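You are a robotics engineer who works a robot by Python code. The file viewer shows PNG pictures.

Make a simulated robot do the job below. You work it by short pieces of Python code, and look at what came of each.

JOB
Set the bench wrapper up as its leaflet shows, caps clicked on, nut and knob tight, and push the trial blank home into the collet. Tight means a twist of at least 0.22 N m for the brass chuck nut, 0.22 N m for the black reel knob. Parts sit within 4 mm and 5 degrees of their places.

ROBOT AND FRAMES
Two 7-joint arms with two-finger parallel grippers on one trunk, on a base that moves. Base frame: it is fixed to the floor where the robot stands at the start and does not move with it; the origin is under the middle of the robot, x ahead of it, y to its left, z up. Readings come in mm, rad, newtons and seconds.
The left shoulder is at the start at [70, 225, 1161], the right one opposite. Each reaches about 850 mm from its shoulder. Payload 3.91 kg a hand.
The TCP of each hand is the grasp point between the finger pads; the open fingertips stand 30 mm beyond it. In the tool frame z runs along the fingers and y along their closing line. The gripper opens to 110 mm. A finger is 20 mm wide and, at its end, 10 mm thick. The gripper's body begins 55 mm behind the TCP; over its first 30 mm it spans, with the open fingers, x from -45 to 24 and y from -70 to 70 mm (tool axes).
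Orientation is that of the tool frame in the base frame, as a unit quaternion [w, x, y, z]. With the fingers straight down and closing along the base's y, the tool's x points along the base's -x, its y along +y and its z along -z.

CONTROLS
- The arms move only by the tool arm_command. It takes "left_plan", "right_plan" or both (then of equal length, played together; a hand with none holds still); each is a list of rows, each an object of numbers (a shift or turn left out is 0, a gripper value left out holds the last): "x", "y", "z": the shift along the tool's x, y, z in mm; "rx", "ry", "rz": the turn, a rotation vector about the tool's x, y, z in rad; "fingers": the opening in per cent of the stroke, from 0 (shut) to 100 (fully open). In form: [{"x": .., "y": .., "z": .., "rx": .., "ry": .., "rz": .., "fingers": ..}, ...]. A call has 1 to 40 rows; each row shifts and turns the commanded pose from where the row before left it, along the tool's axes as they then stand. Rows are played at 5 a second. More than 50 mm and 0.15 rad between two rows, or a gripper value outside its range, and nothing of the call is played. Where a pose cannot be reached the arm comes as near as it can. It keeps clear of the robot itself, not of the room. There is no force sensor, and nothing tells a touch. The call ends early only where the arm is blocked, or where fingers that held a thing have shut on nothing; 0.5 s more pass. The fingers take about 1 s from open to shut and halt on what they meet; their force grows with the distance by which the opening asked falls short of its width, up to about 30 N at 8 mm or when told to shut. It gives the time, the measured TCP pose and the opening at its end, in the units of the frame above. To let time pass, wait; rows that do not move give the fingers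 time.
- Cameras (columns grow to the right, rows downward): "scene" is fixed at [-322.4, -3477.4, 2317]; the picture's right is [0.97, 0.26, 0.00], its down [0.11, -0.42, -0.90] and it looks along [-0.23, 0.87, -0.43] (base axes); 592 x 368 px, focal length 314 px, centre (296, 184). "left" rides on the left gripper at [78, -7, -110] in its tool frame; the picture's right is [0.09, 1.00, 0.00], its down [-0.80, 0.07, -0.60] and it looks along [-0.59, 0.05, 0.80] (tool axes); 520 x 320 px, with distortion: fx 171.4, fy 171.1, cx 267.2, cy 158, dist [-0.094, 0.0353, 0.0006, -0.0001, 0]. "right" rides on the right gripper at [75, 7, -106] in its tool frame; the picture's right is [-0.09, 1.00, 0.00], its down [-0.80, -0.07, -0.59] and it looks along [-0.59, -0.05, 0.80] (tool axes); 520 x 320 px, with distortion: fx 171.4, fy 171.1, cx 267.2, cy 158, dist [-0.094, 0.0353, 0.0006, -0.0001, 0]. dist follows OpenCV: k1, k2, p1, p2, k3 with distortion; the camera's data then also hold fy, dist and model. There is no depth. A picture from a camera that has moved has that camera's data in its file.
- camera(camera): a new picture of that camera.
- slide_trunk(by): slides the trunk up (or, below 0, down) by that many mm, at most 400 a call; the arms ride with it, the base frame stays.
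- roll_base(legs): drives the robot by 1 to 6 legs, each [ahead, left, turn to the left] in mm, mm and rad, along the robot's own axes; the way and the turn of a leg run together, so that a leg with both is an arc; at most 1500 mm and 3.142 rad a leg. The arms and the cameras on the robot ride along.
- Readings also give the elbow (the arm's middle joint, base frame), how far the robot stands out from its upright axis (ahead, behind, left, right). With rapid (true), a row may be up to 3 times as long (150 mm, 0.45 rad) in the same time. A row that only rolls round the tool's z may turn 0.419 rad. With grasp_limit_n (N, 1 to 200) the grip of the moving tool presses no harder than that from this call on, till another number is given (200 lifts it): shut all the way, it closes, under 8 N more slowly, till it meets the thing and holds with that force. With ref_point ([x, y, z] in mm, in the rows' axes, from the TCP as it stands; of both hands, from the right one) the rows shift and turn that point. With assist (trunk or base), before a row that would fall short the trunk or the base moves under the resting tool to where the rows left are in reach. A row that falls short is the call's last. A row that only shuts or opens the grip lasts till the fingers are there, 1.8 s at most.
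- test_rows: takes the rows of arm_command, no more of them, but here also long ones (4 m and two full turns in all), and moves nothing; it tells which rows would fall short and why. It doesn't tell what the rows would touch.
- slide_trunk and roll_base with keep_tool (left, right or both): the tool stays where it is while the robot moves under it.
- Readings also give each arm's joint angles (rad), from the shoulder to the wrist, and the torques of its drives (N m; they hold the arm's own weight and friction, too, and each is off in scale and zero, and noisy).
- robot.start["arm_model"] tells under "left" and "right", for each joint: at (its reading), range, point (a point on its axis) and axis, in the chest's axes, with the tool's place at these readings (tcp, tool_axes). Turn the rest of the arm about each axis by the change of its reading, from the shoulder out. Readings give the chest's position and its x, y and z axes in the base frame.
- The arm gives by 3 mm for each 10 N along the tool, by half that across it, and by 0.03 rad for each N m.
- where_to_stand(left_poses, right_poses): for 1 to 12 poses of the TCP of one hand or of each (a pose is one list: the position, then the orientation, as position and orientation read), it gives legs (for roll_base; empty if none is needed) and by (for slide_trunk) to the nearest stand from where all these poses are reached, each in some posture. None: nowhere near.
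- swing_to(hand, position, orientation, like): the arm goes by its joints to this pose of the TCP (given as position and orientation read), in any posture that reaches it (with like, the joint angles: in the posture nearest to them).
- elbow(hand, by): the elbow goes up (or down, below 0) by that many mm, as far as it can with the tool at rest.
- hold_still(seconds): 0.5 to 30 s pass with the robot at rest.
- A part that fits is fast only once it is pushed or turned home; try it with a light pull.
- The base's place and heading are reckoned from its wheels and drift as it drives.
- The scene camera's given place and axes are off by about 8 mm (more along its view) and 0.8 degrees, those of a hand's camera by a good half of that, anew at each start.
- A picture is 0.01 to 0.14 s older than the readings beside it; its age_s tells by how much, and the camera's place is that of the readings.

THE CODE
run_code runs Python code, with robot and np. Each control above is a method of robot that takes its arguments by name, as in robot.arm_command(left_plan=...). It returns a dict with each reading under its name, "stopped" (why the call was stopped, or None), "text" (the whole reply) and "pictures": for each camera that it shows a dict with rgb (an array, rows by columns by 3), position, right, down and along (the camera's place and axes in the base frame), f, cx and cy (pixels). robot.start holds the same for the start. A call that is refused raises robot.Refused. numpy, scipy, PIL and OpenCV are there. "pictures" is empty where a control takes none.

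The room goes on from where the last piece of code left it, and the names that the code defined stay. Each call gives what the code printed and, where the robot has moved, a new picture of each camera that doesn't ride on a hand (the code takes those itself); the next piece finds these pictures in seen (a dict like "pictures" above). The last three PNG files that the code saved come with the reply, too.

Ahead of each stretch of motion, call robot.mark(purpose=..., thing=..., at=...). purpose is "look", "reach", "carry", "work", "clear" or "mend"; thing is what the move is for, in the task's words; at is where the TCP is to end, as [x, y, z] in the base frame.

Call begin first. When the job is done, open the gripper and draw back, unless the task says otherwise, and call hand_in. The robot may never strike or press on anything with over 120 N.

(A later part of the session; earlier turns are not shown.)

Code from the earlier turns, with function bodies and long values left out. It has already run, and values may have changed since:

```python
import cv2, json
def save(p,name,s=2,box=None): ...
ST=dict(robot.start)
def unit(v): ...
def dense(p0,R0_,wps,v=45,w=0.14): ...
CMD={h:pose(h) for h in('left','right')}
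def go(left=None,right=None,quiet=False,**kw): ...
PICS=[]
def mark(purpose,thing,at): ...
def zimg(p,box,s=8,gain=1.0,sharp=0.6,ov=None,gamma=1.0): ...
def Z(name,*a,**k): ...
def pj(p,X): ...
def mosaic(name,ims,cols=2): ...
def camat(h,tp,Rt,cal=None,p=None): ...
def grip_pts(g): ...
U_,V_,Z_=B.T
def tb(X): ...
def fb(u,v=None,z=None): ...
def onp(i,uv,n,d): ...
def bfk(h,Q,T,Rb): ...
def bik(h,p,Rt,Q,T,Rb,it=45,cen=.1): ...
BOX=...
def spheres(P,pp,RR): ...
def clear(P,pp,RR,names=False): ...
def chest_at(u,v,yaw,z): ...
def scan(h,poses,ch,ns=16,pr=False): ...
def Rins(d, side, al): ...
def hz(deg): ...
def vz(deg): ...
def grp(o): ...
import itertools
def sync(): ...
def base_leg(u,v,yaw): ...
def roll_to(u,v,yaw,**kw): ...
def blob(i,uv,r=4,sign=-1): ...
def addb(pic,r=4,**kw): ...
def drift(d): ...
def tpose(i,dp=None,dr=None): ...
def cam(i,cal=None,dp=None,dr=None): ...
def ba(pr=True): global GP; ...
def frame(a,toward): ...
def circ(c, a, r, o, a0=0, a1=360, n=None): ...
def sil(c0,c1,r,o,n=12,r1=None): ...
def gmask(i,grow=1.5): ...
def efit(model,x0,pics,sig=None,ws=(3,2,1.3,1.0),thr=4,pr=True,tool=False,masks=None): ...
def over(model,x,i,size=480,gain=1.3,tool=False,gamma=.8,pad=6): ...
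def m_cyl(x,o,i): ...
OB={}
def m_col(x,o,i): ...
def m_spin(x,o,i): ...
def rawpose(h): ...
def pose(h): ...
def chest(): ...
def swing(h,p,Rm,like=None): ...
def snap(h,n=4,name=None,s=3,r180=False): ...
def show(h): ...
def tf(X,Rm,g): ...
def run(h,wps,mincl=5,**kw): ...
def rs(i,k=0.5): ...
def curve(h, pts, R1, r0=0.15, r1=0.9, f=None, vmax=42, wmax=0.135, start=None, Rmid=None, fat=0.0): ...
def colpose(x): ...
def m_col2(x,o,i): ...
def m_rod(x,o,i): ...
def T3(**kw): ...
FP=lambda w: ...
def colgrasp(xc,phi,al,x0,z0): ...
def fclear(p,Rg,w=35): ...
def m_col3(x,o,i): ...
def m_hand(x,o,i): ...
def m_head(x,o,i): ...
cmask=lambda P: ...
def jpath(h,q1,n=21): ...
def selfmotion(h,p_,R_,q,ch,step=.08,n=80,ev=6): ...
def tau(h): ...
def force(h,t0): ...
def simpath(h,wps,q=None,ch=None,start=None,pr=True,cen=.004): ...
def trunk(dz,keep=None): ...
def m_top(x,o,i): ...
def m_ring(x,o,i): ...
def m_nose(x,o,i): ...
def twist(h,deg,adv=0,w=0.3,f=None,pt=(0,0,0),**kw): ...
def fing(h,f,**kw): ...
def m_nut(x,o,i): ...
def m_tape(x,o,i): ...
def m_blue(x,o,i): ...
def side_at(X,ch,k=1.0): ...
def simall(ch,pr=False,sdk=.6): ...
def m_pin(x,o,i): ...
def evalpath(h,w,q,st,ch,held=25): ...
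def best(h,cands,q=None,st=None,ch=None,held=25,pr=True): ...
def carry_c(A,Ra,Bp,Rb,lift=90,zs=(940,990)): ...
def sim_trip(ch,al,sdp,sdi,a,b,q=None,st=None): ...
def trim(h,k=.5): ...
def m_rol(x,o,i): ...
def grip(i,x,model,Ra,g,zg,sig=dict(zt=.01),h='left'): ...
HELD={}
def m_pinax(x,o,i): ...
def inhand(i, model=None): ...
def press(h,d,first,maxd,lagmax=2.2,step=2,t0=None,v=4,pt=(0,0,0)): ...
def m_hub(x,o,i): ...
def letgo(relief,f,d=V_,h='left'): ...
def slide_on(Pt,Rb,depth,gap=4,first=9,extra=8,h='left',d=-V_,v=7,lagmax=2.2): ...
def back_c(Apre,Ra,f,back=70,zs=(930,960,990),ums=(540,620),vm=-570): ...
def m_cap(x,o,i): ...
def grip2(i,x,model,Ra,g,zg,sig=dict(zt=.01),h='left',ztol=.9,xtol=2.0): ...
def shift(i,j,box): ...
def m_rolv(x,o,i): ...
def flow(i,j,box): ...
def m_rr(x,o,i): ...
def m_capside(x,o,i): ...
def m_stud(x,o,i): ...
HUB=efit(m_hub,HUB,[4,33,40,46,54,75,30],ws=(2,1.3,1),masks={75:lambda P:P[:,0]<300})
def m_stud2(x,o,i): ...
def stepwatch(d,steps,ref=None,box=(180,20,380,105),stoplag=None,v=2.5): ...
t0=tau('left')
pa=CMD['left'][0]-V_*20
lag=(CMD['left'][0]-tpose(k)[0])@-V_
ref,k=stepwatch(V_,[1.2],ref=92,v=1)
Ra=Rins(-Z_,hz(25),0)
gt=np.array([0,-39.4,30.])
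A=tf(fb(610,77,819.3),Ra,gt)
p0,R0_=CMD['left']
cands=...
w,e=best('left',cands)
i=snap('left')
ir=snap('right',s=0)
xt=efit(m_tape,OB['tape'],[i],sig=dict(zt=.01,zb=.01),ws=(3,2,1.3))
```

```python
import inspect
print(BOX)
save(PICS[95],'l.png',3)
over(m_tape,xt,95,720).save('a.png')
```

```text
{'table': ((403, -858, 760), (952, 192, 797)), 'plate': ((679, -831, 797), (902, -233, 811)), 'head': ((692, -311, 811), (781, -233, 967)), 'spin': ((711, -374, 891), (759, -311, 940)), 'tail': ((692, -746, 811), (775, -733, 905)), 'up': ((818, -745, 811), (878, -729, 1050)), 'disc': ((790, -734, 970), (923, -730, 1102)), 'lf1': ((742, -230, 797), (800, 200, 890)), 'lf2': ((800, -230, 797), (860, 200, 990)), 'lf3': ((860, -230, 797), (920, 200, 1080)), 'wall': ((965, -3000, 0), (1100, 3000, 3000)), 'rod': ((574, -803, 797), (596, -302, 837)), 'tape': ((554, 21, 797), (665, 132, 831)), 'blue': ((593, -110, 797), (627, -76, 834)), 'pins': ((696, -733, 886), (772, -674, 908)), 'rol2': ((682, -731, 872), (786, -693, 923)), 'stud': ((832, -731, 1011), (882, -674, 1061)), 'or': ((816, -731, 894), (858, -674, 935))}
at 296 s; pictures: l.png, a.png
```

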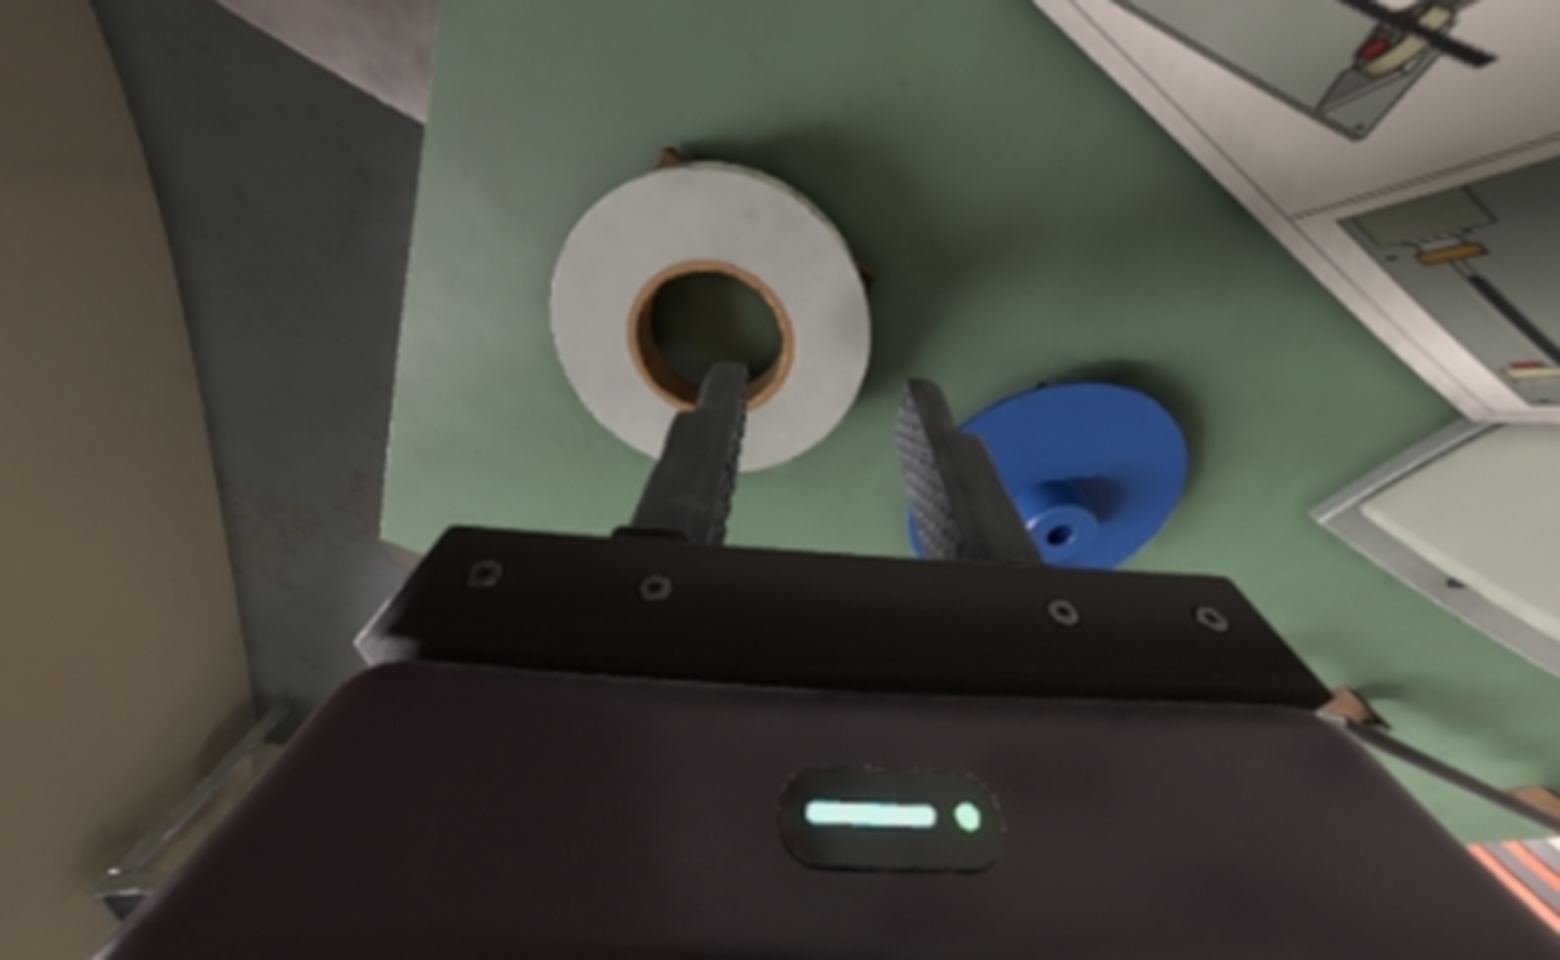

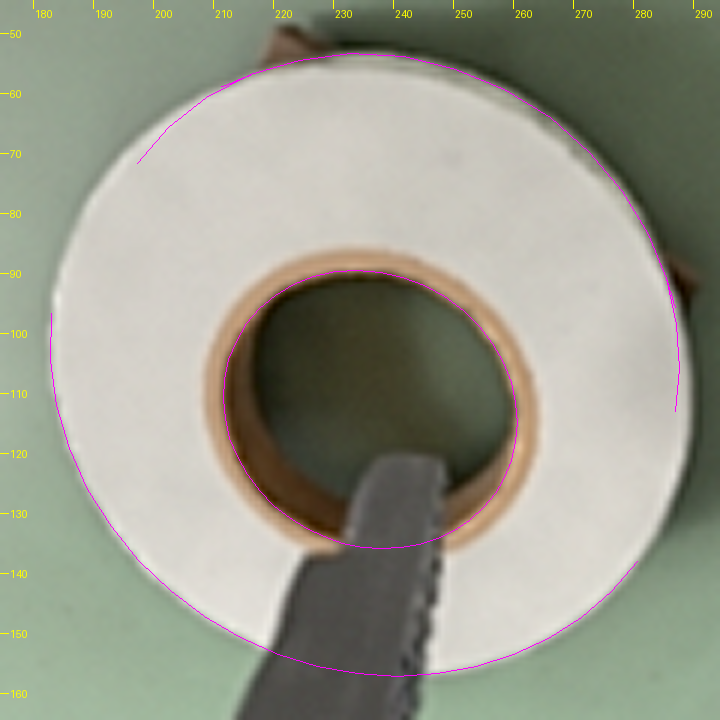

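```python
ig=grip2(95,xt,m_tape,Ra,np.array(gt,float),819.3,sig=dict(zt=.01,zb=.01))
print(ST['left_opening']);save(PICS[ig],'l.png',3)
```

```text
sim left clear (61, 'lf1') margin 0.91 err 0.0 [ 0.03  1.55 -1.14  1.18 -0.49  0.33 -0.9 ] elb [ 467.  -48. 1342.]
left at [626.3  38.7 849.8] err [ 0.6 -2.2  0.5] rot err [-3. -4. -1.] open 43.9 
   q [ 0.024  1.557 -1.155  1.189 -0.457  0.333 -0.89 ] tau [ 4.07 17.02  2.4  -1.91  0.09 -0.09 -0.09] elbow [ 462.  -43. 1346.]
pic 97 left
u=609.42(0.06) v=76.27(0.07) zt=828.72(0.01) zb=811.24(0.01) r=55.26(0.06) ri=25.79(0.07) | 97:n76,0.21
off [ 0.151  1.98  -0.02 ]
left at [626.   38.5 849.5] err [ 0.4 -2.5  0.2] rot err [ 2. -2. -1.] open 29.7 
   q [ 0.028  1.555 -1.152  1.19  -0.468  0.323 -0.892] tau [ 4.09 16.83  2.33 -2.03  0.11 -0.04 -0.05] elbow [ 462.  -43. 1346.]
pic 98 left
u=609.79(0.10) v=74.65(0.09) zt=828.72(0.01) zb=811.24(0.01) r=55.04(0.08) ri=27.32(0.10) | 98:n48,0.29
axis [-0.002  0.005  1.   ] top [  1.458 -40.07   20.922] lowest corner z 819.4290769812089
29.7
at 299 s; pictures: scene, g.png, l.png
```

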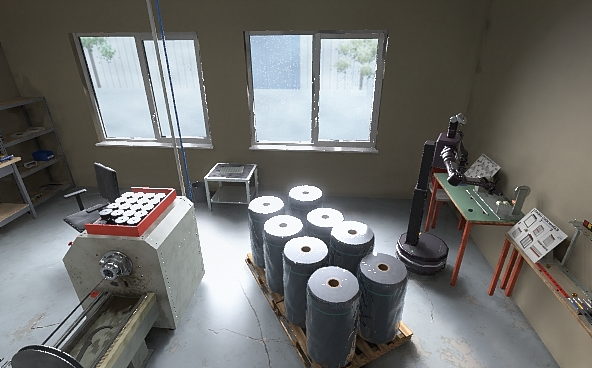

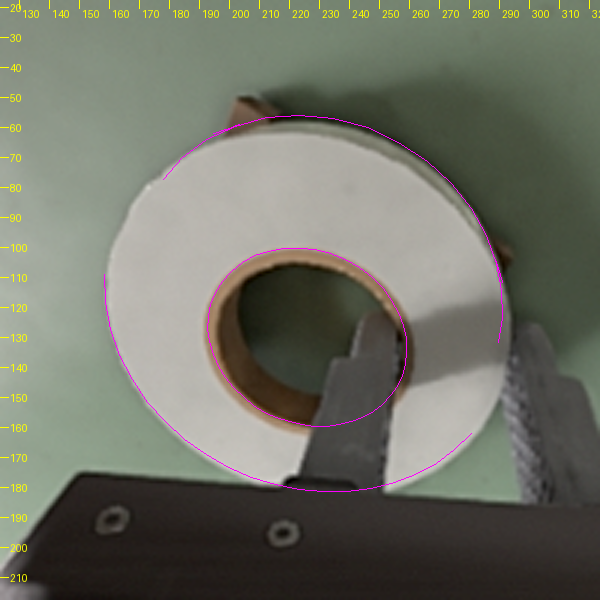

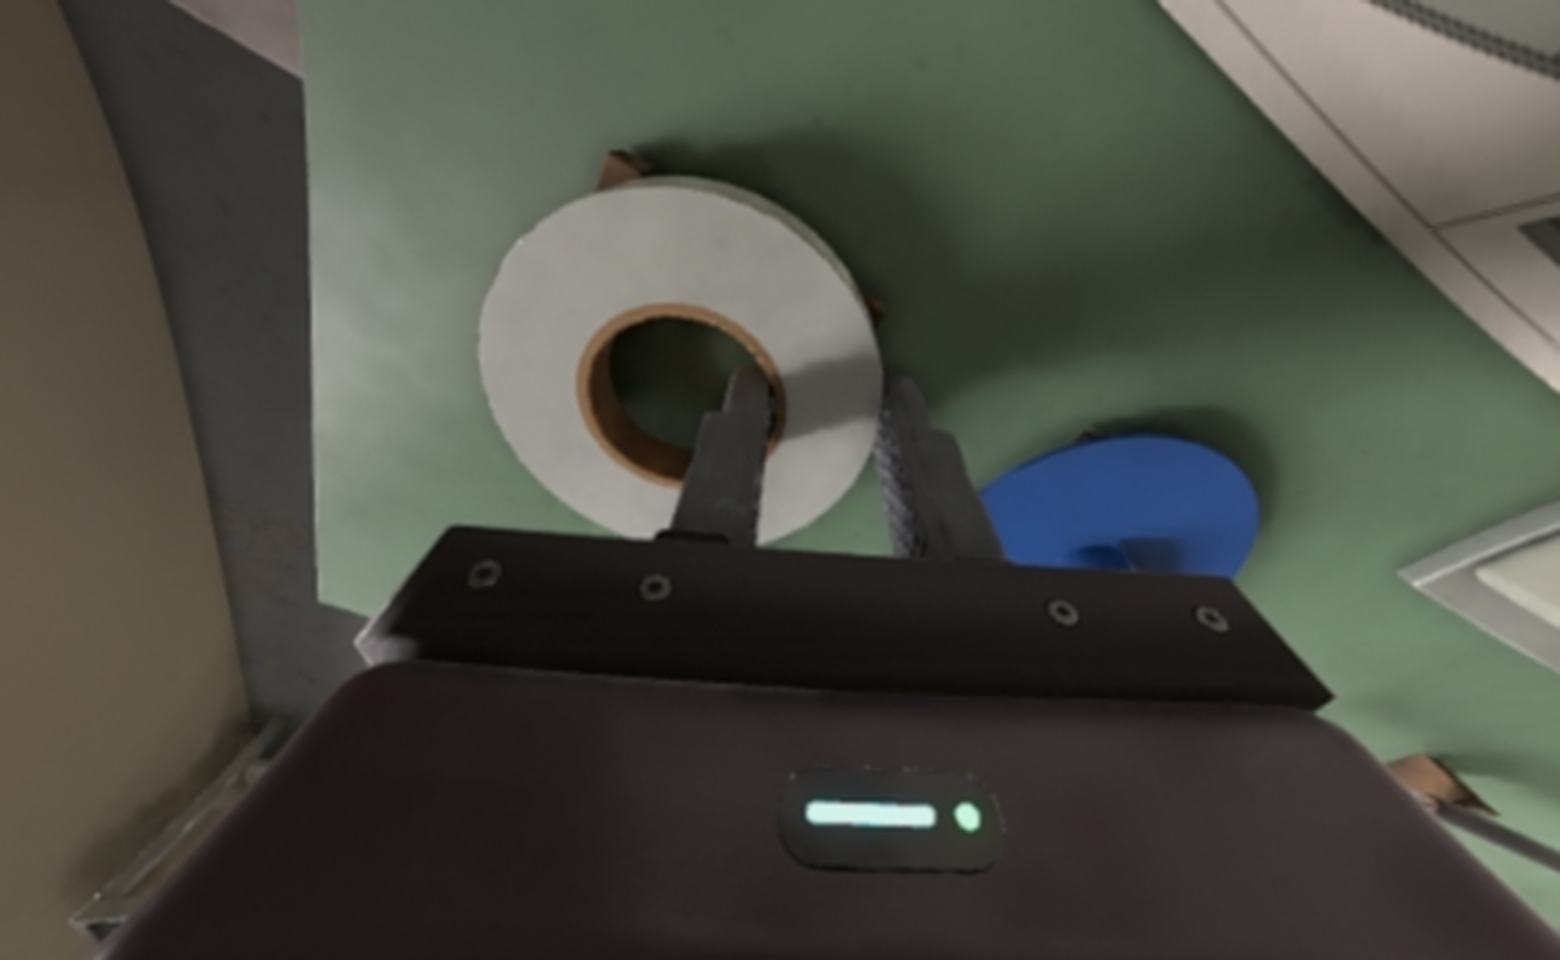

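```python
def m_tapeT(x,o,i):
    n=unit([x['a'],x['b'],1]);t=np.array([x['x'],x['y'],x['z']]);b=t+n*x['h']
    return [circ(t,-n,x['r'],o,70,290,60),circ(t,-n,x['ri'],o,n=50),circ(t,-n,x['rc'],o,n=50),circ(b,-n,x['ri'],o,110,250,24),circ(b,-n,x['r'],o,-30,30,16)]
x0=dict(x=-1,y=-39.2,z=21,a=0,b=0,h=18,r=55,ri=25.4,rc=29)
xT=efit(m_tapeT,x0,[98],sig=dict(a=.02,b=.02,h=.3,r=.05,ri=.5,rc=1),tool=True,ws=(2.2,1.5,1,1))
over(m_tapeT,xT,98,900,tool=True,gain=1.1).save('a.png')
```

```text
x=0.05(0.09) y=-39.50(0.06) z=20.11(0.15) a=0.00(0.00) b=0.00(0.00) h=17.82(0.23) r=55.00(0.05) ri=25.64(0.06) rc=28.93(0.06) | 98:n133,0.10
at 299 s; pictures: a.png
```

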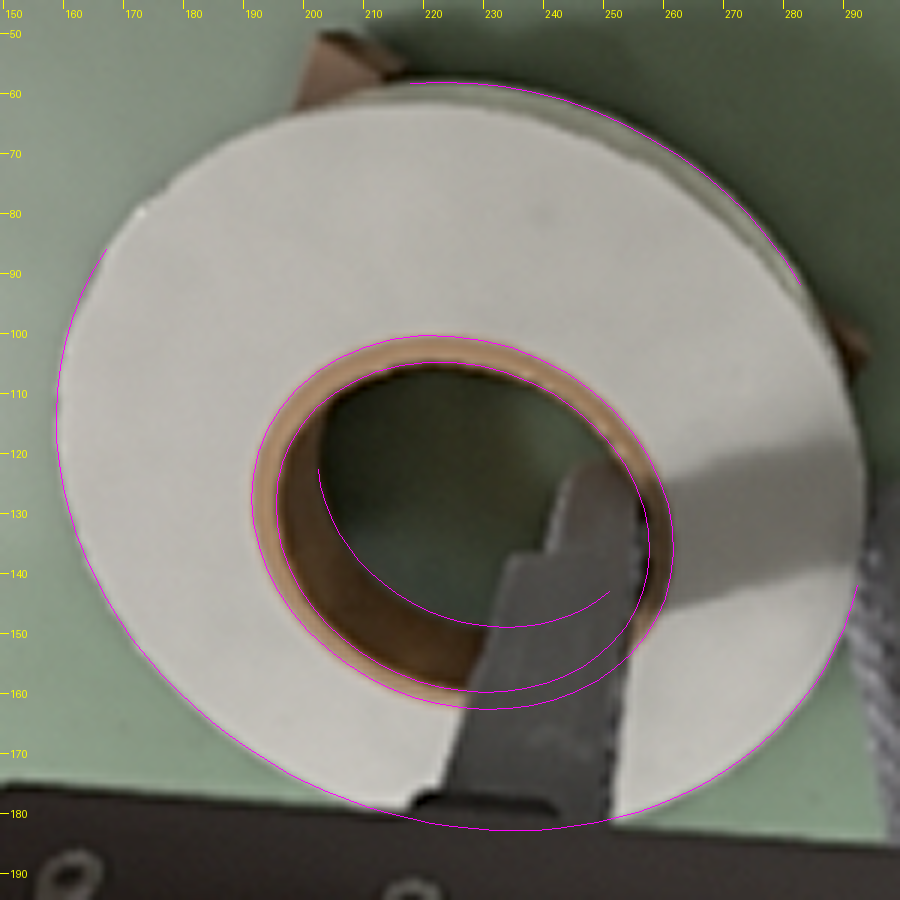

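```python
BOX.pop('tape',None)
BOX['blue2']=((544,-158,797),(675,-27,815))
def heldcl(w,st,pts,skip=()):
    m=(1e9,'')
    seq=list(dense(*st,w))
    for p_,R_,f in seq[2:]:
        T=tb(p_+pts@R_.T)
        for k,(lo,hi) in BOX.items():
            if k in skip: continue
            m=min(m,(round(np.linalg.norm(np.maximum(0,np.maximum(np.array(lo)-T,T-np.array(hi))),axis=1).min()),k))
    return m
an=np.radians(np.arange(0,360,20));ptsT=np.concatenate([np.c_[55*np.cos(an),-39.5+55*np.sin(an),np.full(len(an),z)] for z in(20,38)])
HELD['tip']=np.array([0.05,-39.5,38.])
A,Ra_=CMD['left']
res={}
for th in(-15,0,20,45,70,90):
    Rb=Rins(-V_,vz(th),0);Bp=tf(fb(857,-650,1036),Rb,HELD['tip']);c={}
    for um,vm,zm,(r0,r1) in itertools.product((600,700,790),(-450,-560),(1040,1090),((.1,.6),(.15,.9))):
        c[um,vm,zm,r0]=curve('left',[A+Z_*230,fb(um,vm,zm),Bp],Rb,r0,r1,start=(A,Ra_),vmax=36,wmax=.11)
    print(th,end=' ');w,e=best('left',c);res[th]=(w,e);print('   held',heldcl(w,(A,Ra_),ptsT,('table','blue','blue2')))
```

```text
-15 best (700, -450, 1090, 0.15) mg 0.39 err 0 cl -4 n 26 dq 0.15 [ 0.93  0.67 -1.28  0.89 -0.08  1.   -0.3 ]
   held (23, 'head')
0 best (790, -560, 1090, 0.15) mg 0.44 err 0 cl 3 n 26 dq 0.13 [ 0.9   0.7  -1.23  0.96 -0.12  0.96 -0.61]
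   held (18, 'head')
20 best (700, -560, 1090, 0.15) mg 0.36 err 0 cl 21 n 27 dq 0.15 [ 0.89  0.74 -1.29  1.04 -0.01  0.93 -0.88]
   held (22, 'head')
45 best (790, -450, 1090, 0.15) mg 0.39 err 0 cl 44 n 28 dq 0.13 [ 0.85  0.76 -1.27  1.09 -0.01  0.9  -1.34]
   held (22, 'head')
70 best (790, -560, 1040, 0.15) mg 0.40 err 0 cl 36 n 29 dq 0.12 [ 0.84  0.76 -1.32  1.09  0.07  0.9  -1.75]
   held (0, 'head')
90 best (790, -450, 1090, 0.15) mg 0.35 err 0 cl 51 n 31 dq 0.12 [ 0.83  0.73 -1.34  1.05  0.09  0.92 -2.1 ]
   held (27, 'lf2')
at 299 s; pictures: none, as the robot has not moved
```

```python
Rb=Rins(-V_,vz(42),0);Bp=tf(fb(857,-655,1036),Rb,HELD['tip'])
mark('carry','tape reel',tf(fb(857,-721,1036),Rb,HELD['tip']))
go(left=[dict(p=CMD['left'][0]+Z_*8,v=8),dict(p=CMD['left'][0]+Z_*25,v=17)])
k=snap('left',s=0)
xT2=efit(m_tapeT,xT,[k],sig=dict(a=.05,b=.05,h=.01,r=.01,ri=.01,rc=.01),tool=True,ws=(2.2,1.5,1,1))
over(m_tapeT,xT2,k,700,tool=True,gain=1.1).save('a.png')
A,Ra_=CMD['left'];c={}
for um,vm,zm,lf,(r0,r1) in itertools.product((600,660,720),(-400,-480),(1090,1130),(230,280),((.1,.6),(.15,.9))):
    w=curve('left',[A+Z_*lf-V_*40,fb(um,vm,zm),Bp],Rb,r0,r1,start=(A,Ra_),vmax=36,wmax=.11)
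    if heldcl(w,(A,Ra_),ptsT,('table','blue','blue2','stud'))[0]>45:c[um,vm,zm,lf,r0]=w
w,e=best('left',c);print(heldcl(w,(A,Ra_),ptsT,('table','stud')))
```

```text
left at [623.7  39.5 874.1] err [-2.  -1.5 -0.2] rot err [ 0.  0. -3.] open 29.7 
   q [ 0.017  1.646 -1.166  1.278 -0.443  0.339 -0.85 ] tau [ 4.39 17.64  2.57 -2.16 -0.03 -0.07 -0.04] elbow [ 461.  -46. 1373.]
pic 99 left
x=0.06(0.05) y=-39.58(0.05) z=20.15(0.10) a=0.00(0.00) b=0.00(0.00) h=17.82(0.01) r=55.00(0.01) ri=25.65(0.01) rc=28.92(0.01) | 99:n132,0.10
best (720, -400, 1130, 230, 0.15) mg 0.27 err 0 cl 50 n 28 dq 0.14 [ 0.87  0.75 -1.31  1.08  0.03  0.9  -1.26]
(50, 'or')
at 300 s; pictures: scene, a.png
```

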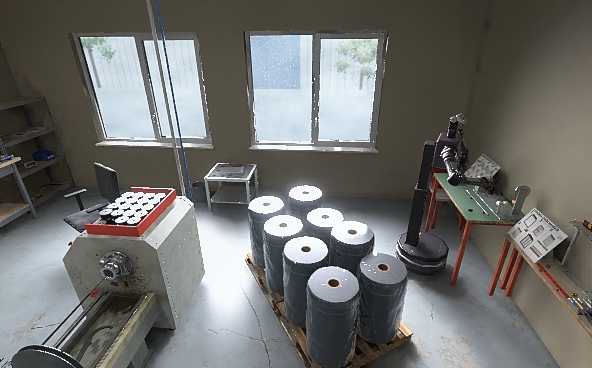

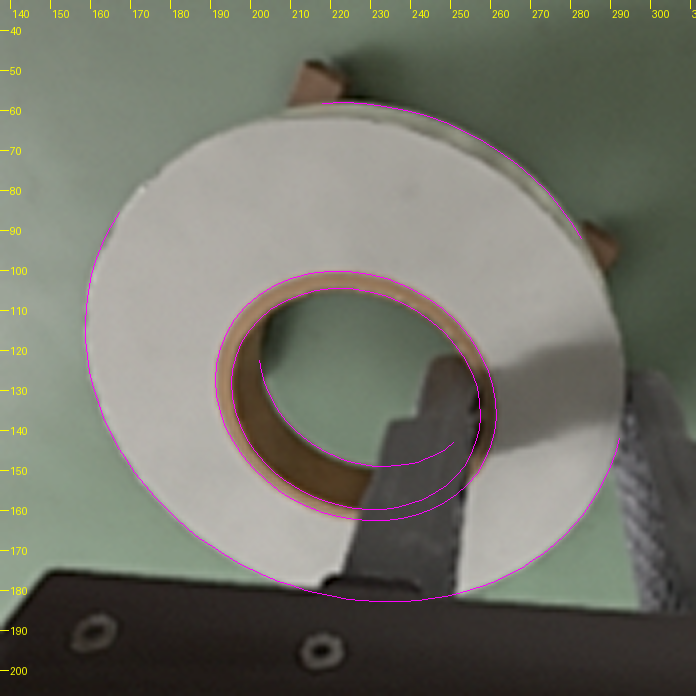

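```python
run('left',w)
i=snap('left')
xT3=efit(m_tapeT,xT2,[i],sig=dict(a=.05,b=.05,h=.01,r=.01,ri=.01,rc=.01),tool=True,ws=(2.2,1.5,1,1))
j=snap('right')
```

```text
sim left clear (50, 'wall') margin 0.28 err 0.0 [ 0.88  0.75 -1.32  1.08  0.04  0.9  -1.25] elb [ 582. -218. 1220.]
left at [ 827.7 -618.1 1068.2] err [-2.9 -1.1  2.9] rot err [ 5. -3. -3.] open 29.7 
   q [ 0.864  0.778 -1.307  1.129  0.033  0.885 -1.26 ] tau [17.37  3.58  7.68  4.3   1.73  0.67 -0.1 ] elbow [ 576. -206. 1224.]
pic 100 left
x=-0.04(0.05) y=-39.49(0.06) z=20.35(0.11) a=-0.01(0.00) b=0.00(0.00) h=17.82(0.01) r=55.00(0.01) ri=25.65(0.01) rc=28.92(0.01) | 100:n129,0.11
pic 101 right
at 307 s; pictures: scene, l.png, r.png
```

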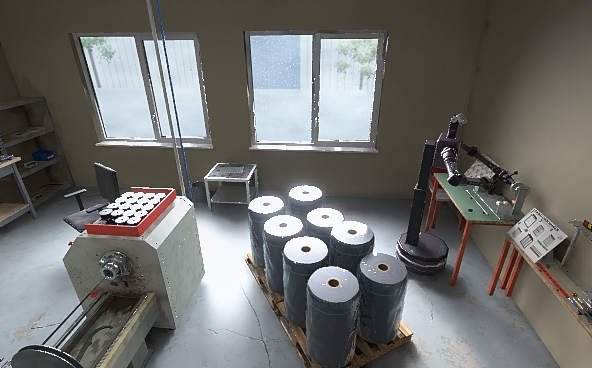

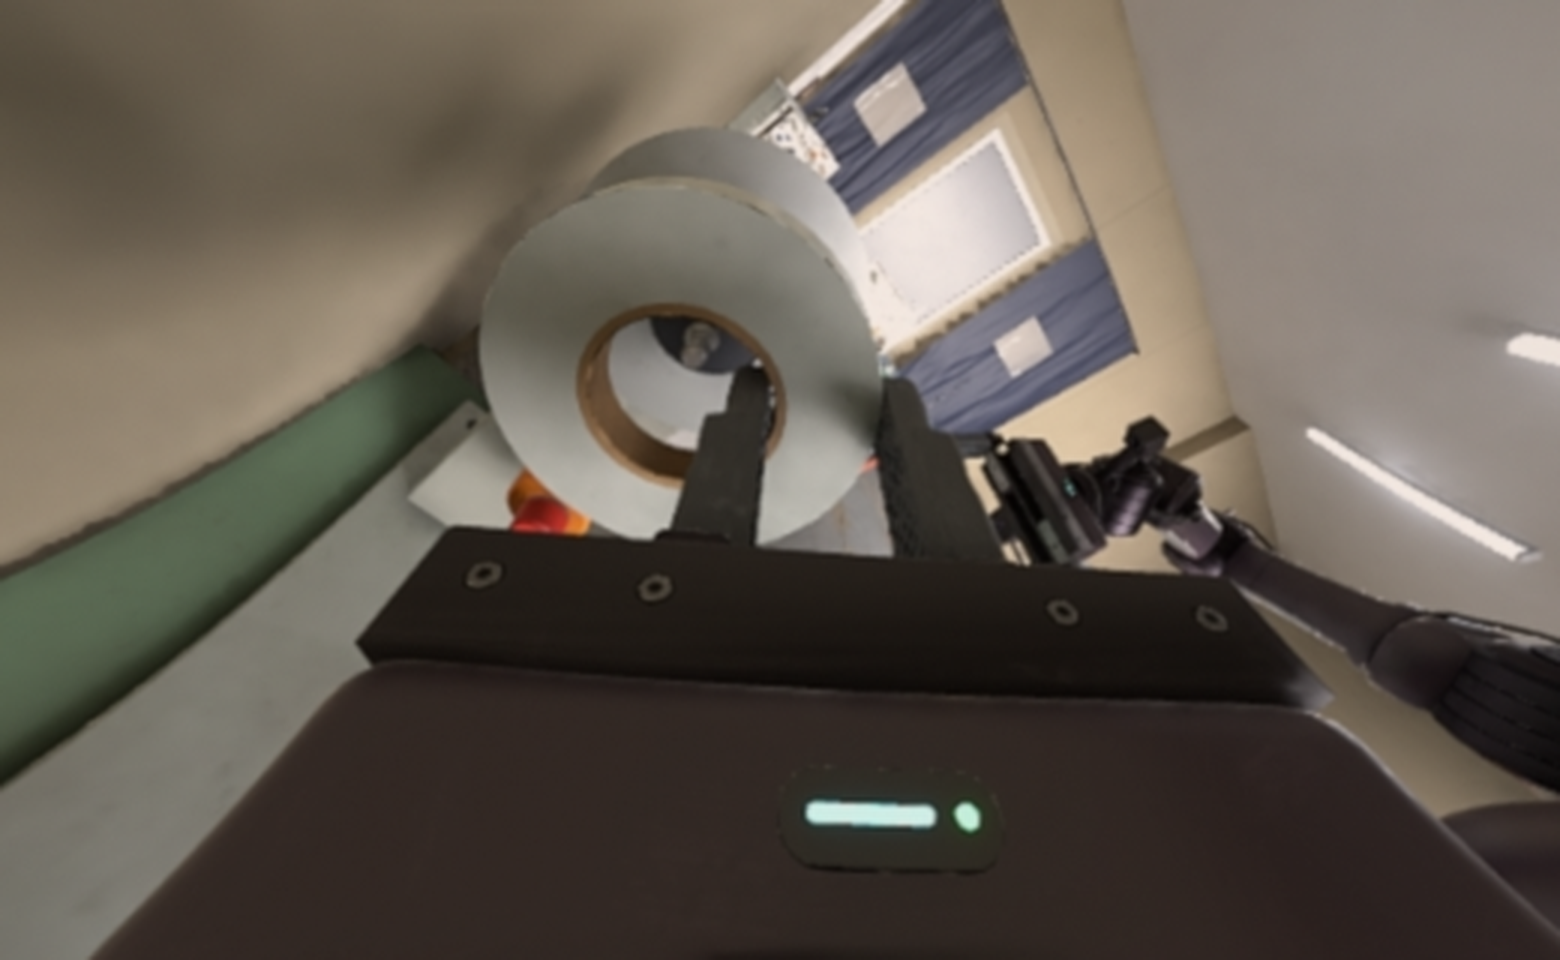

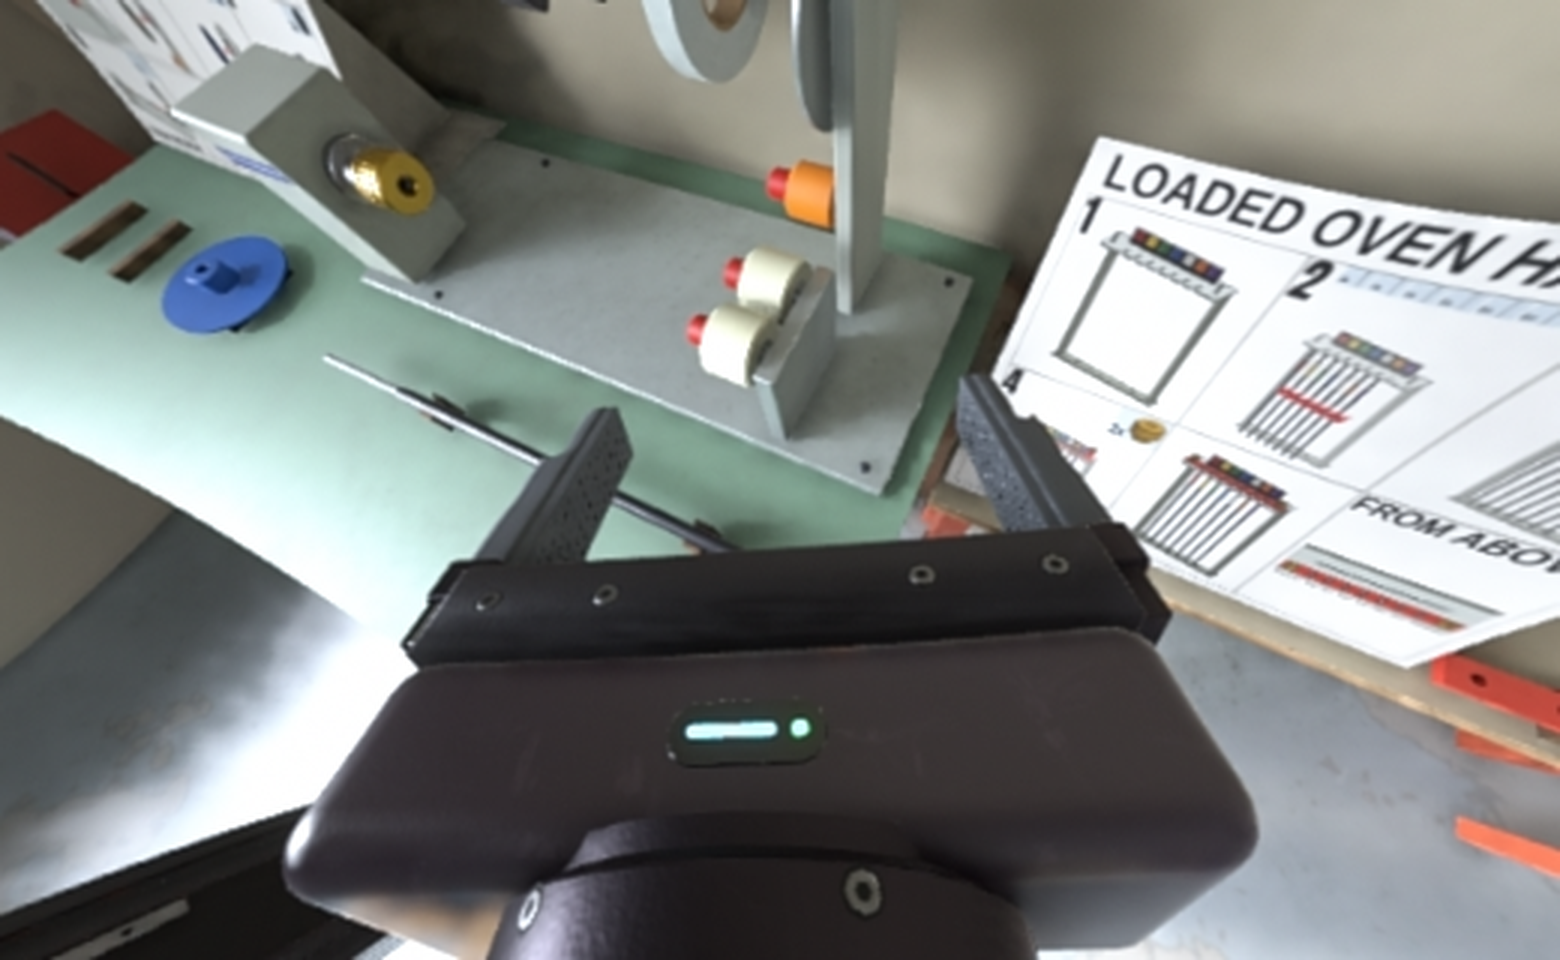

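```python
from matplotlib.path import Path as MPath
```

```text
Traceback (most recent call last):
  File "code114", line 1, in <module>
    from matplotlib.path import Path as MPath
ModuleNotFoundError: No module named 'matplotlib'
at 307 s; pictures: none, as the robot has not moved
```

```python
def inpoly(P,poly,m=0):
    c=poly.astype(np.float32).reshape(-1,1,2);return np.array([cv2.pointPolygonTest(c,(float(a),float(b)),True)>m for a,b in P])
def reelmask(x):
    c=camat('left',np.zeros(3),np.eye(3));o=c['position'];n=unit([x['a'],x['b'],1]);t=np.array([x['x'],x['y'],x['z']]);b=t+n*x['h']
    f=lambda p,r:pj(c,circ(p,n,r,o))
    return lambda P:(inpoly(P,f(t,55),-1.5)|inpoly(P,f(b,55),-1.5))&~(inpoly(P,f(t,25.6),1.5)&inpoly(P,f(b,25.6),1.5))
def m_hub2(x,o,i):
    c=lambda v:fb(x['u'],v+x['dv'],x['z'])
    return [circ(c(-731),V_,x['R'],o,n=120),circ(c(x['vh']),V_,x['r'],o,n=90),circ(c(x['v1']),V_,x['r1'],o,-100,100,16),circ(c(x['v2']),V_,x['r2'],o,90,270,12)]
xh0=dict(u=856.9,z=1036,dv=0,R=65.8,vh=-714,r=24.85,v1=-694,r1=5.7,v2=-675.5,r2=3.5)
xh=efit(m_hub2,xh0,[100],sig=dict(dv=1,R=1,vh=1,r=.2,v1=1.5,r1=.5,v2=1.5,r2=.5),masks={100:reelmask(xT3)},ws=(2.2,1.5,1,1))
b=(195,90,265,140)
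mosaic([zimg(100,b,12,1.8),zimg(100,b,12,1.8,ov=[(pj(cam(100),k),'magenta') for k in m_hub2(xh,cam(100)['position'],100)])],1).save('a.png') if False else None
Z('a.png',100,b,14,1.8);Z('b.png',100,(185,35,295,140),9,1.5,ov=[(pj(cam(100),k),'magenta') for k in m_hub2(xh,cam(100)['position'],100)])
```

```text
u=854.27(0.18) z=1034.24(0.36) dv=-0.02(0.92) R=65.62(0.32) vh=-714.44(0.57) r=24.81(0.19) v1=-693.37(0.87) r1=6.25(0.11) v2=-674.59(1.25) r2=3.62(0.24) | 100:n88,0.10
at 307 s; pictures: a.png, b.png
```

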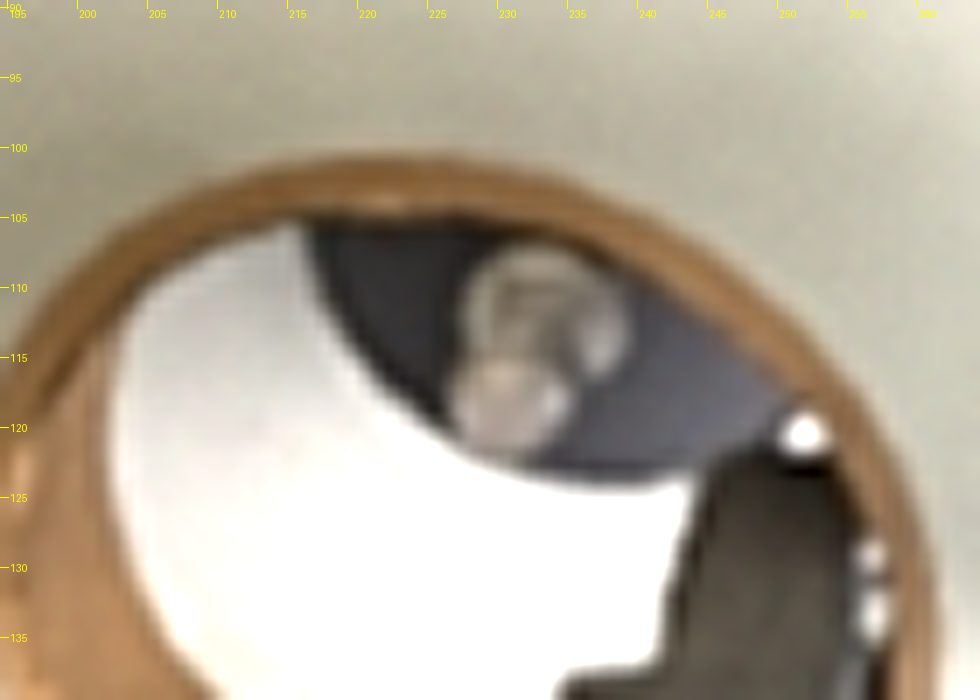

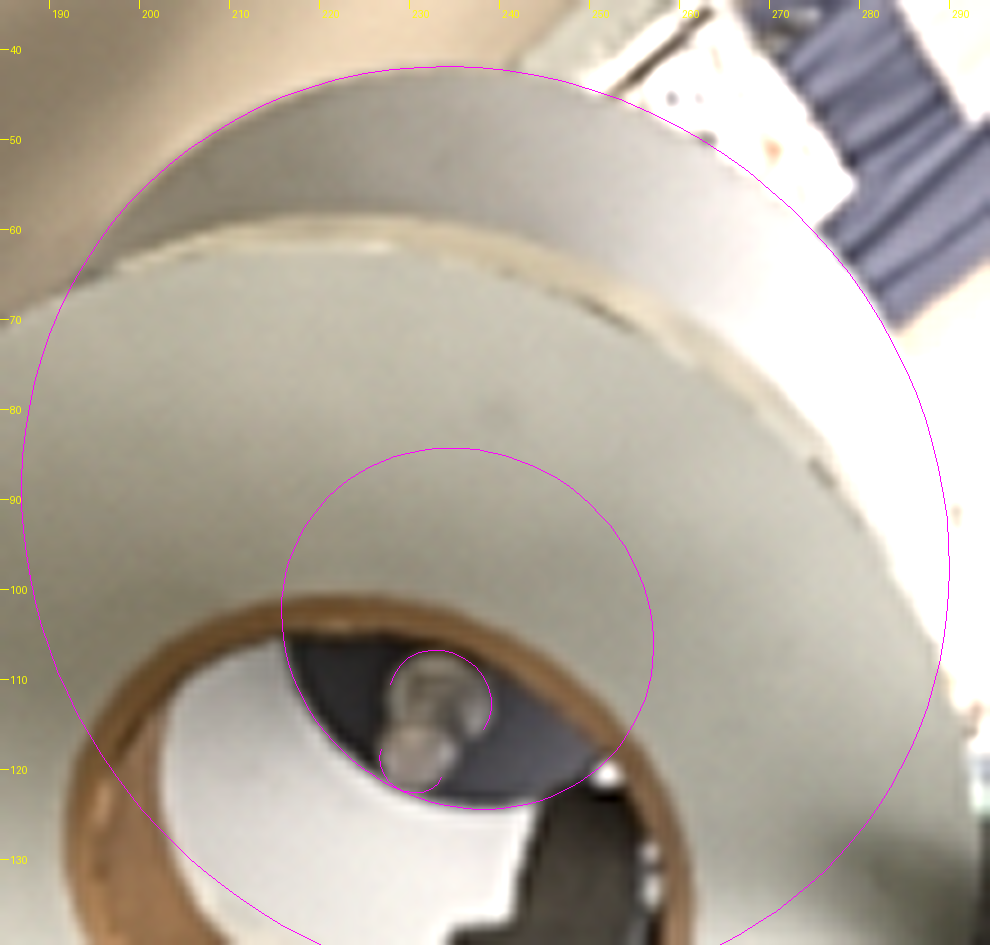

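```python
HELD['tip']=np.array([xT3['x'],xT3['y'],xT3['z']])+18*unit([xT3['a'],xT3['b'],1])
rs(100,.6)
P1_=tf(fb(854.6,-707,1034.4),Rb,HELD['tip'])
run('left',[dict(p=P1_+V_*32,R=Rb,v=20),dict(p=P1_+V_*6,v=13),dict(p=P1_,v=4)])
i=snap('left',s=0);tp,tR=tpose(i);print('tip',tb(tp+tR@HELD['tip']),'axis',tb(tR[:,2]))
xh=efit(m_hub2,xh,[i],sig=dict(dv=1,R=.5,vh=.5,r=.2,v1=1,r1=.3,v2=1,r2=.3),masks={i:reelmask(xT3)},ws=(2.2,1.5,1,1))
Z('b.png',i,(180,40,300,165),8,1.5,ov=[(pj(cam(i),k),'magenta') for k in m_hub2(xh,cam(i)['position'],i)])
```

```text
sim left clear (52, 'wall') margin 0.97 err 0.0 [ 0.9   0.63 -1.33  1.01  0.02  0.85 -1.27] elb [ 589. -255. 1214.]
left at [ 827.  -670.7 1065.1] err [-1.4 -2.1  1.2] rot err [-4. -4. -5.] open 29.7 
   q [ 0.899  0.642 -1.321  1.038  0.024  0.843 -1.272] tau [18.77  2.31  7.13  4.38  1.6   0.53 -0.06] elbow [ 588. -242. 1217.]
pic 102 left
tip [ 853.704 -708.87  1035.566] axis [-0.004 -1.     0.001]
u=854.26(0.32) z=1033.31(0.62) dv=1.00(1.33) R=66.25(0.59) vh=-714.39(0.42) r=24.82(0.19) v1=-693.39(0.43) r1=6.29(0.15) v2=-674.59(1.00) r2=3.62(0.30) | 102:n60,0.10
at 308 s; pictures: scene, b.png
```

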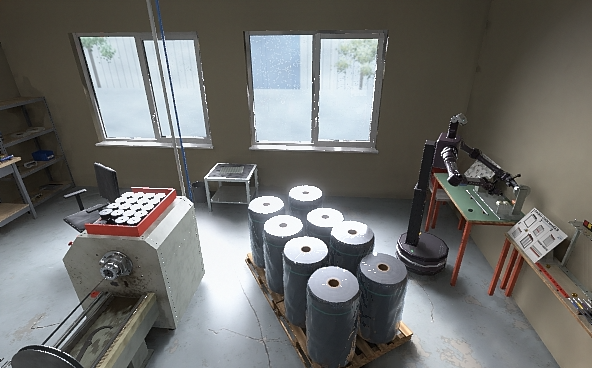

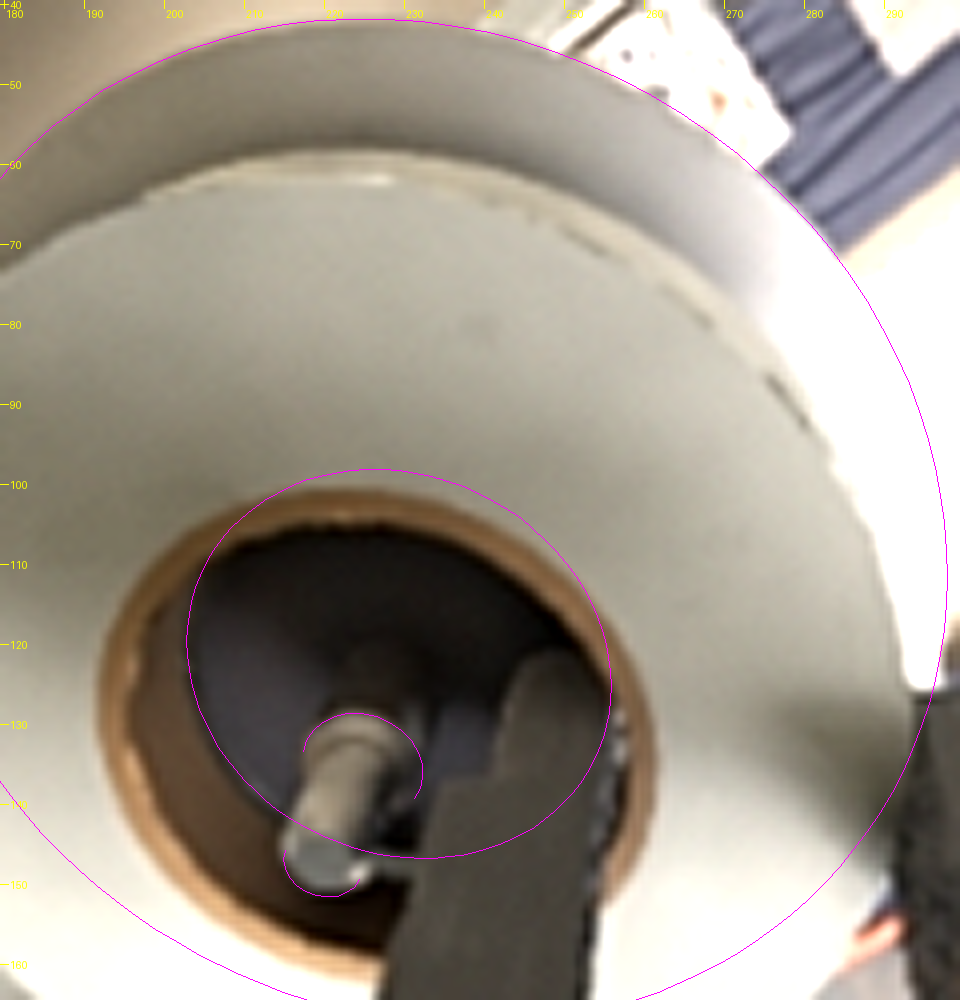

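```python
def m_hub3(x,o,i):
    k=float(i!=100);c=lambda v:fb(x['u']+k*x['du'],v+k*x['dv'],x['z']+k*x['dz'])
    L=[circ(c(x['vd']),V_,x['R'],o,n=120),circ(c(x['v1']),V_,x['r1'],o,-100,100,16),circ(c(x['v2']),V_,x['r2']-.3,o,100,260,12)]
    return L+([circ(c(x['vh']),V_,x['r'],o,n=90)] if i==100 else sil(c(-691),c(x['v2']-1.5),x['r2'],o,10))
xh=efit(m_hub3,dict(u=854.3,z=1034.3,du=0,dv=0,dz=0,vd=-731,R=65.6,vh=-714.4,r=24.8,v1=-693.4,r1=6.25,v2=-675.5,r2=3.9),[100,102],sig=dict(du=1,dv=.7,dz=1,vd=1,R=1,vh=1,r=.2,v1=2,v2=2,r1=.5,r2=.5),masks={100:reelmask(xT3),102:lambda P:reelmask(xT3)(P)&(P[:,1]<120)},ws=(1.8,1.3,1,1))
Z('b.png',102,(195,110,265,165),14,1.8,ov=[(pj(cam(102),k),'magenta') for k in m_hub3(xh,cam(102)['position'],102)])
print(tb(tp+tR@HELD['tip'])-[xh['u']+xh['du'],xh['vh']+xh['dv'],xh['z']+xh['dz']])
```

```text
u=854.11(0.16) z=1034.07(0.29) du=0.39(0.08) dv=0.86(0.42) dz=-0.32(0.10) vd=-730.55(0.83) R=65.83(0.27) vh=-714.77(0.66) r=24.77(0.19) v1=-692.49(0.75) r1=6.28(0.10) v2=-675.45(0.69) r2=4.40(0.09) | 100:n92,0.11 102:n81,0.10
[-0.794  5.039  1.815]
at 308 s; pictures: b.png
```

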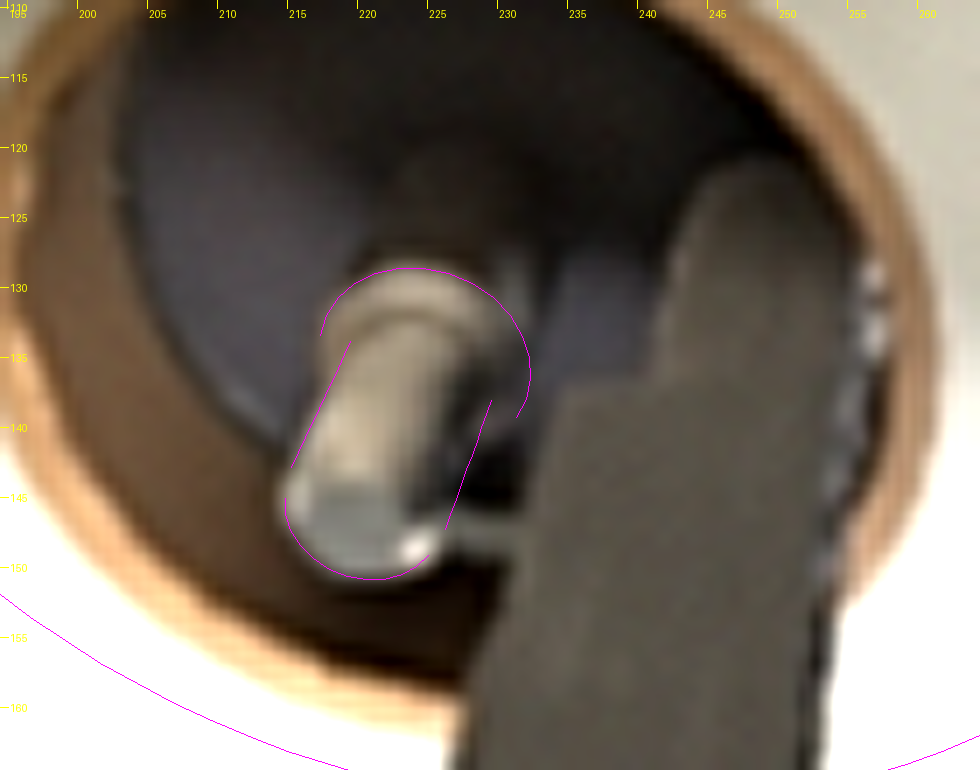

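```python
HUB.update(u=854.4,z=1033.9,vh=-714.3)
CMD['left']=(pose('left')[0]*.7+CMD['left'][0]*.3,CMD['left'][1])
p0=CMD['left'][0]+fb(.8,0,-1.8)-fb(0,0,0);t0=tau('left')
go(left=[dict(p=p0-V_*1.5),dict(p=p0-V_*9,v=2.6)],quiet=True);F=force('left',t0);lag=(CMD['left'][0]-pose('left')[0])@-V_
p_,R_=pose('left');print('lag',lag,tb(p_+R_@HELD['tip']),ST['left_opening'])
i=snap('left',s=0)
xT4=efit(m_tapeT,xT3,[i],sig=dict(a=.05,b=.05,h=.01,r=.01,ri=.01,rc=.01),tool=True,ws=(2.2,1.5,1,1))
over(m_tapeT,xT4,i,800,tool=True,gain=1.4,pad=20).save('a.png')
```

```text
push (u,v,z) [-1.9 -1.2 -0.5] twist [ 0.16 -0.02  0.04]
lag 1.127771836737755 [ 854.758 -716.516 1033.928] 30.0
pic 103 left
x=0.05(0.05) y=-39.56(0.05) z=20.25(0.11) a=-0.00(0.00) b=0.01(0.00) h=17.82(0.01) r=55.00(0.01) ri=25.65(0.01) rc=28.92(0.01) | 103:n129,0.10
at 309 s; pictures: scene, a.png
```

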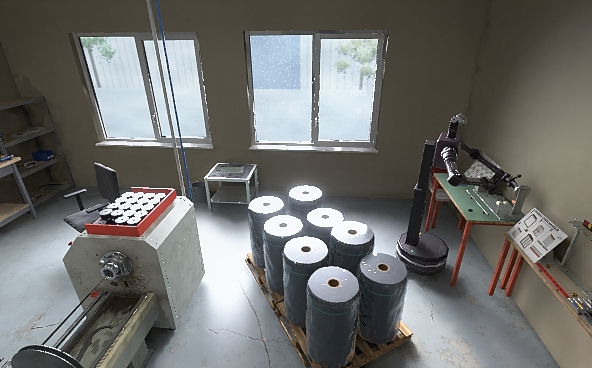

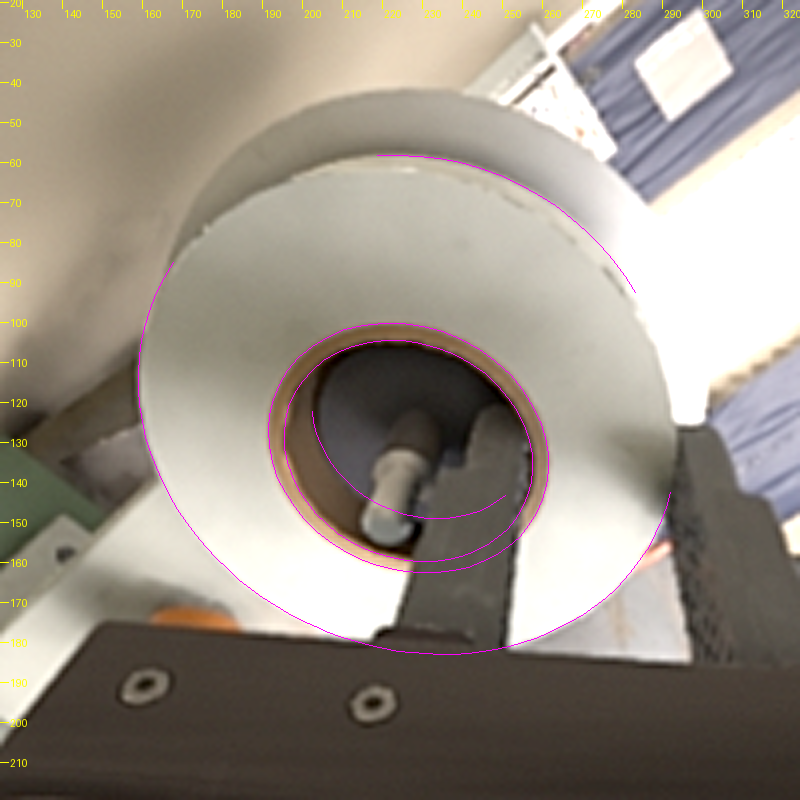

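```python
lag=press('left',-V_,5,11,2.0,2,t0=t0,v=2.6,pt=HELD['tip'])
i=snap('left',s=0)
xT4=efit(m_tapeT,xT3,[i],sig=dict(a=.05,b=.05,h=.01,r=.01,ri=.01,rc=.01),tool=True,ws=(2.2,1.5,1,1))
c=camat('left',np.zeros(3),np.eye(3));t=np.array([xT4['x'],xT4['y'],xT4['z']])
Z('a.png',i,(185,95,270,170),11,1.8,ov=[(pj(c,circ(t+[0,0,d],np.array([0,0,1.]),25.3,c['position'],n=60))[10:25],col) for d,col in((10,'magenta'),(18,'cyan'))]+[(pj(c,circ(t+[0,0,d],np.array([0,0,1.]),25.3,c['position'],n=60))[35:50],col) for d,col in((10,'magenta'),(18,'cyan'))])
j=snap('right',s=0);Z('b.png',j,(220,0,320,80),8,1.1)
```

```text
s 5.0 lag 6.0 pt [ 854.9 -716.5 1033.9] open 30.0   push (u,v,z) [ 0.8 -7.4 -1.9] twist [-0.03  0.04 -0.1 ]
pic 104 left
x=0.06(0.05) y=-39.53(0.05) z=20.24(0.11) a=-0.00(0.00) b=0.01(0.00) h=17.82(0.01) r=55.00(0.01) ri=25.65(0.01) rc=28.92(0.01) | 104:n128,0.11
pic 105 right
at 310 s; pictures: scene, a.png, b.png
```

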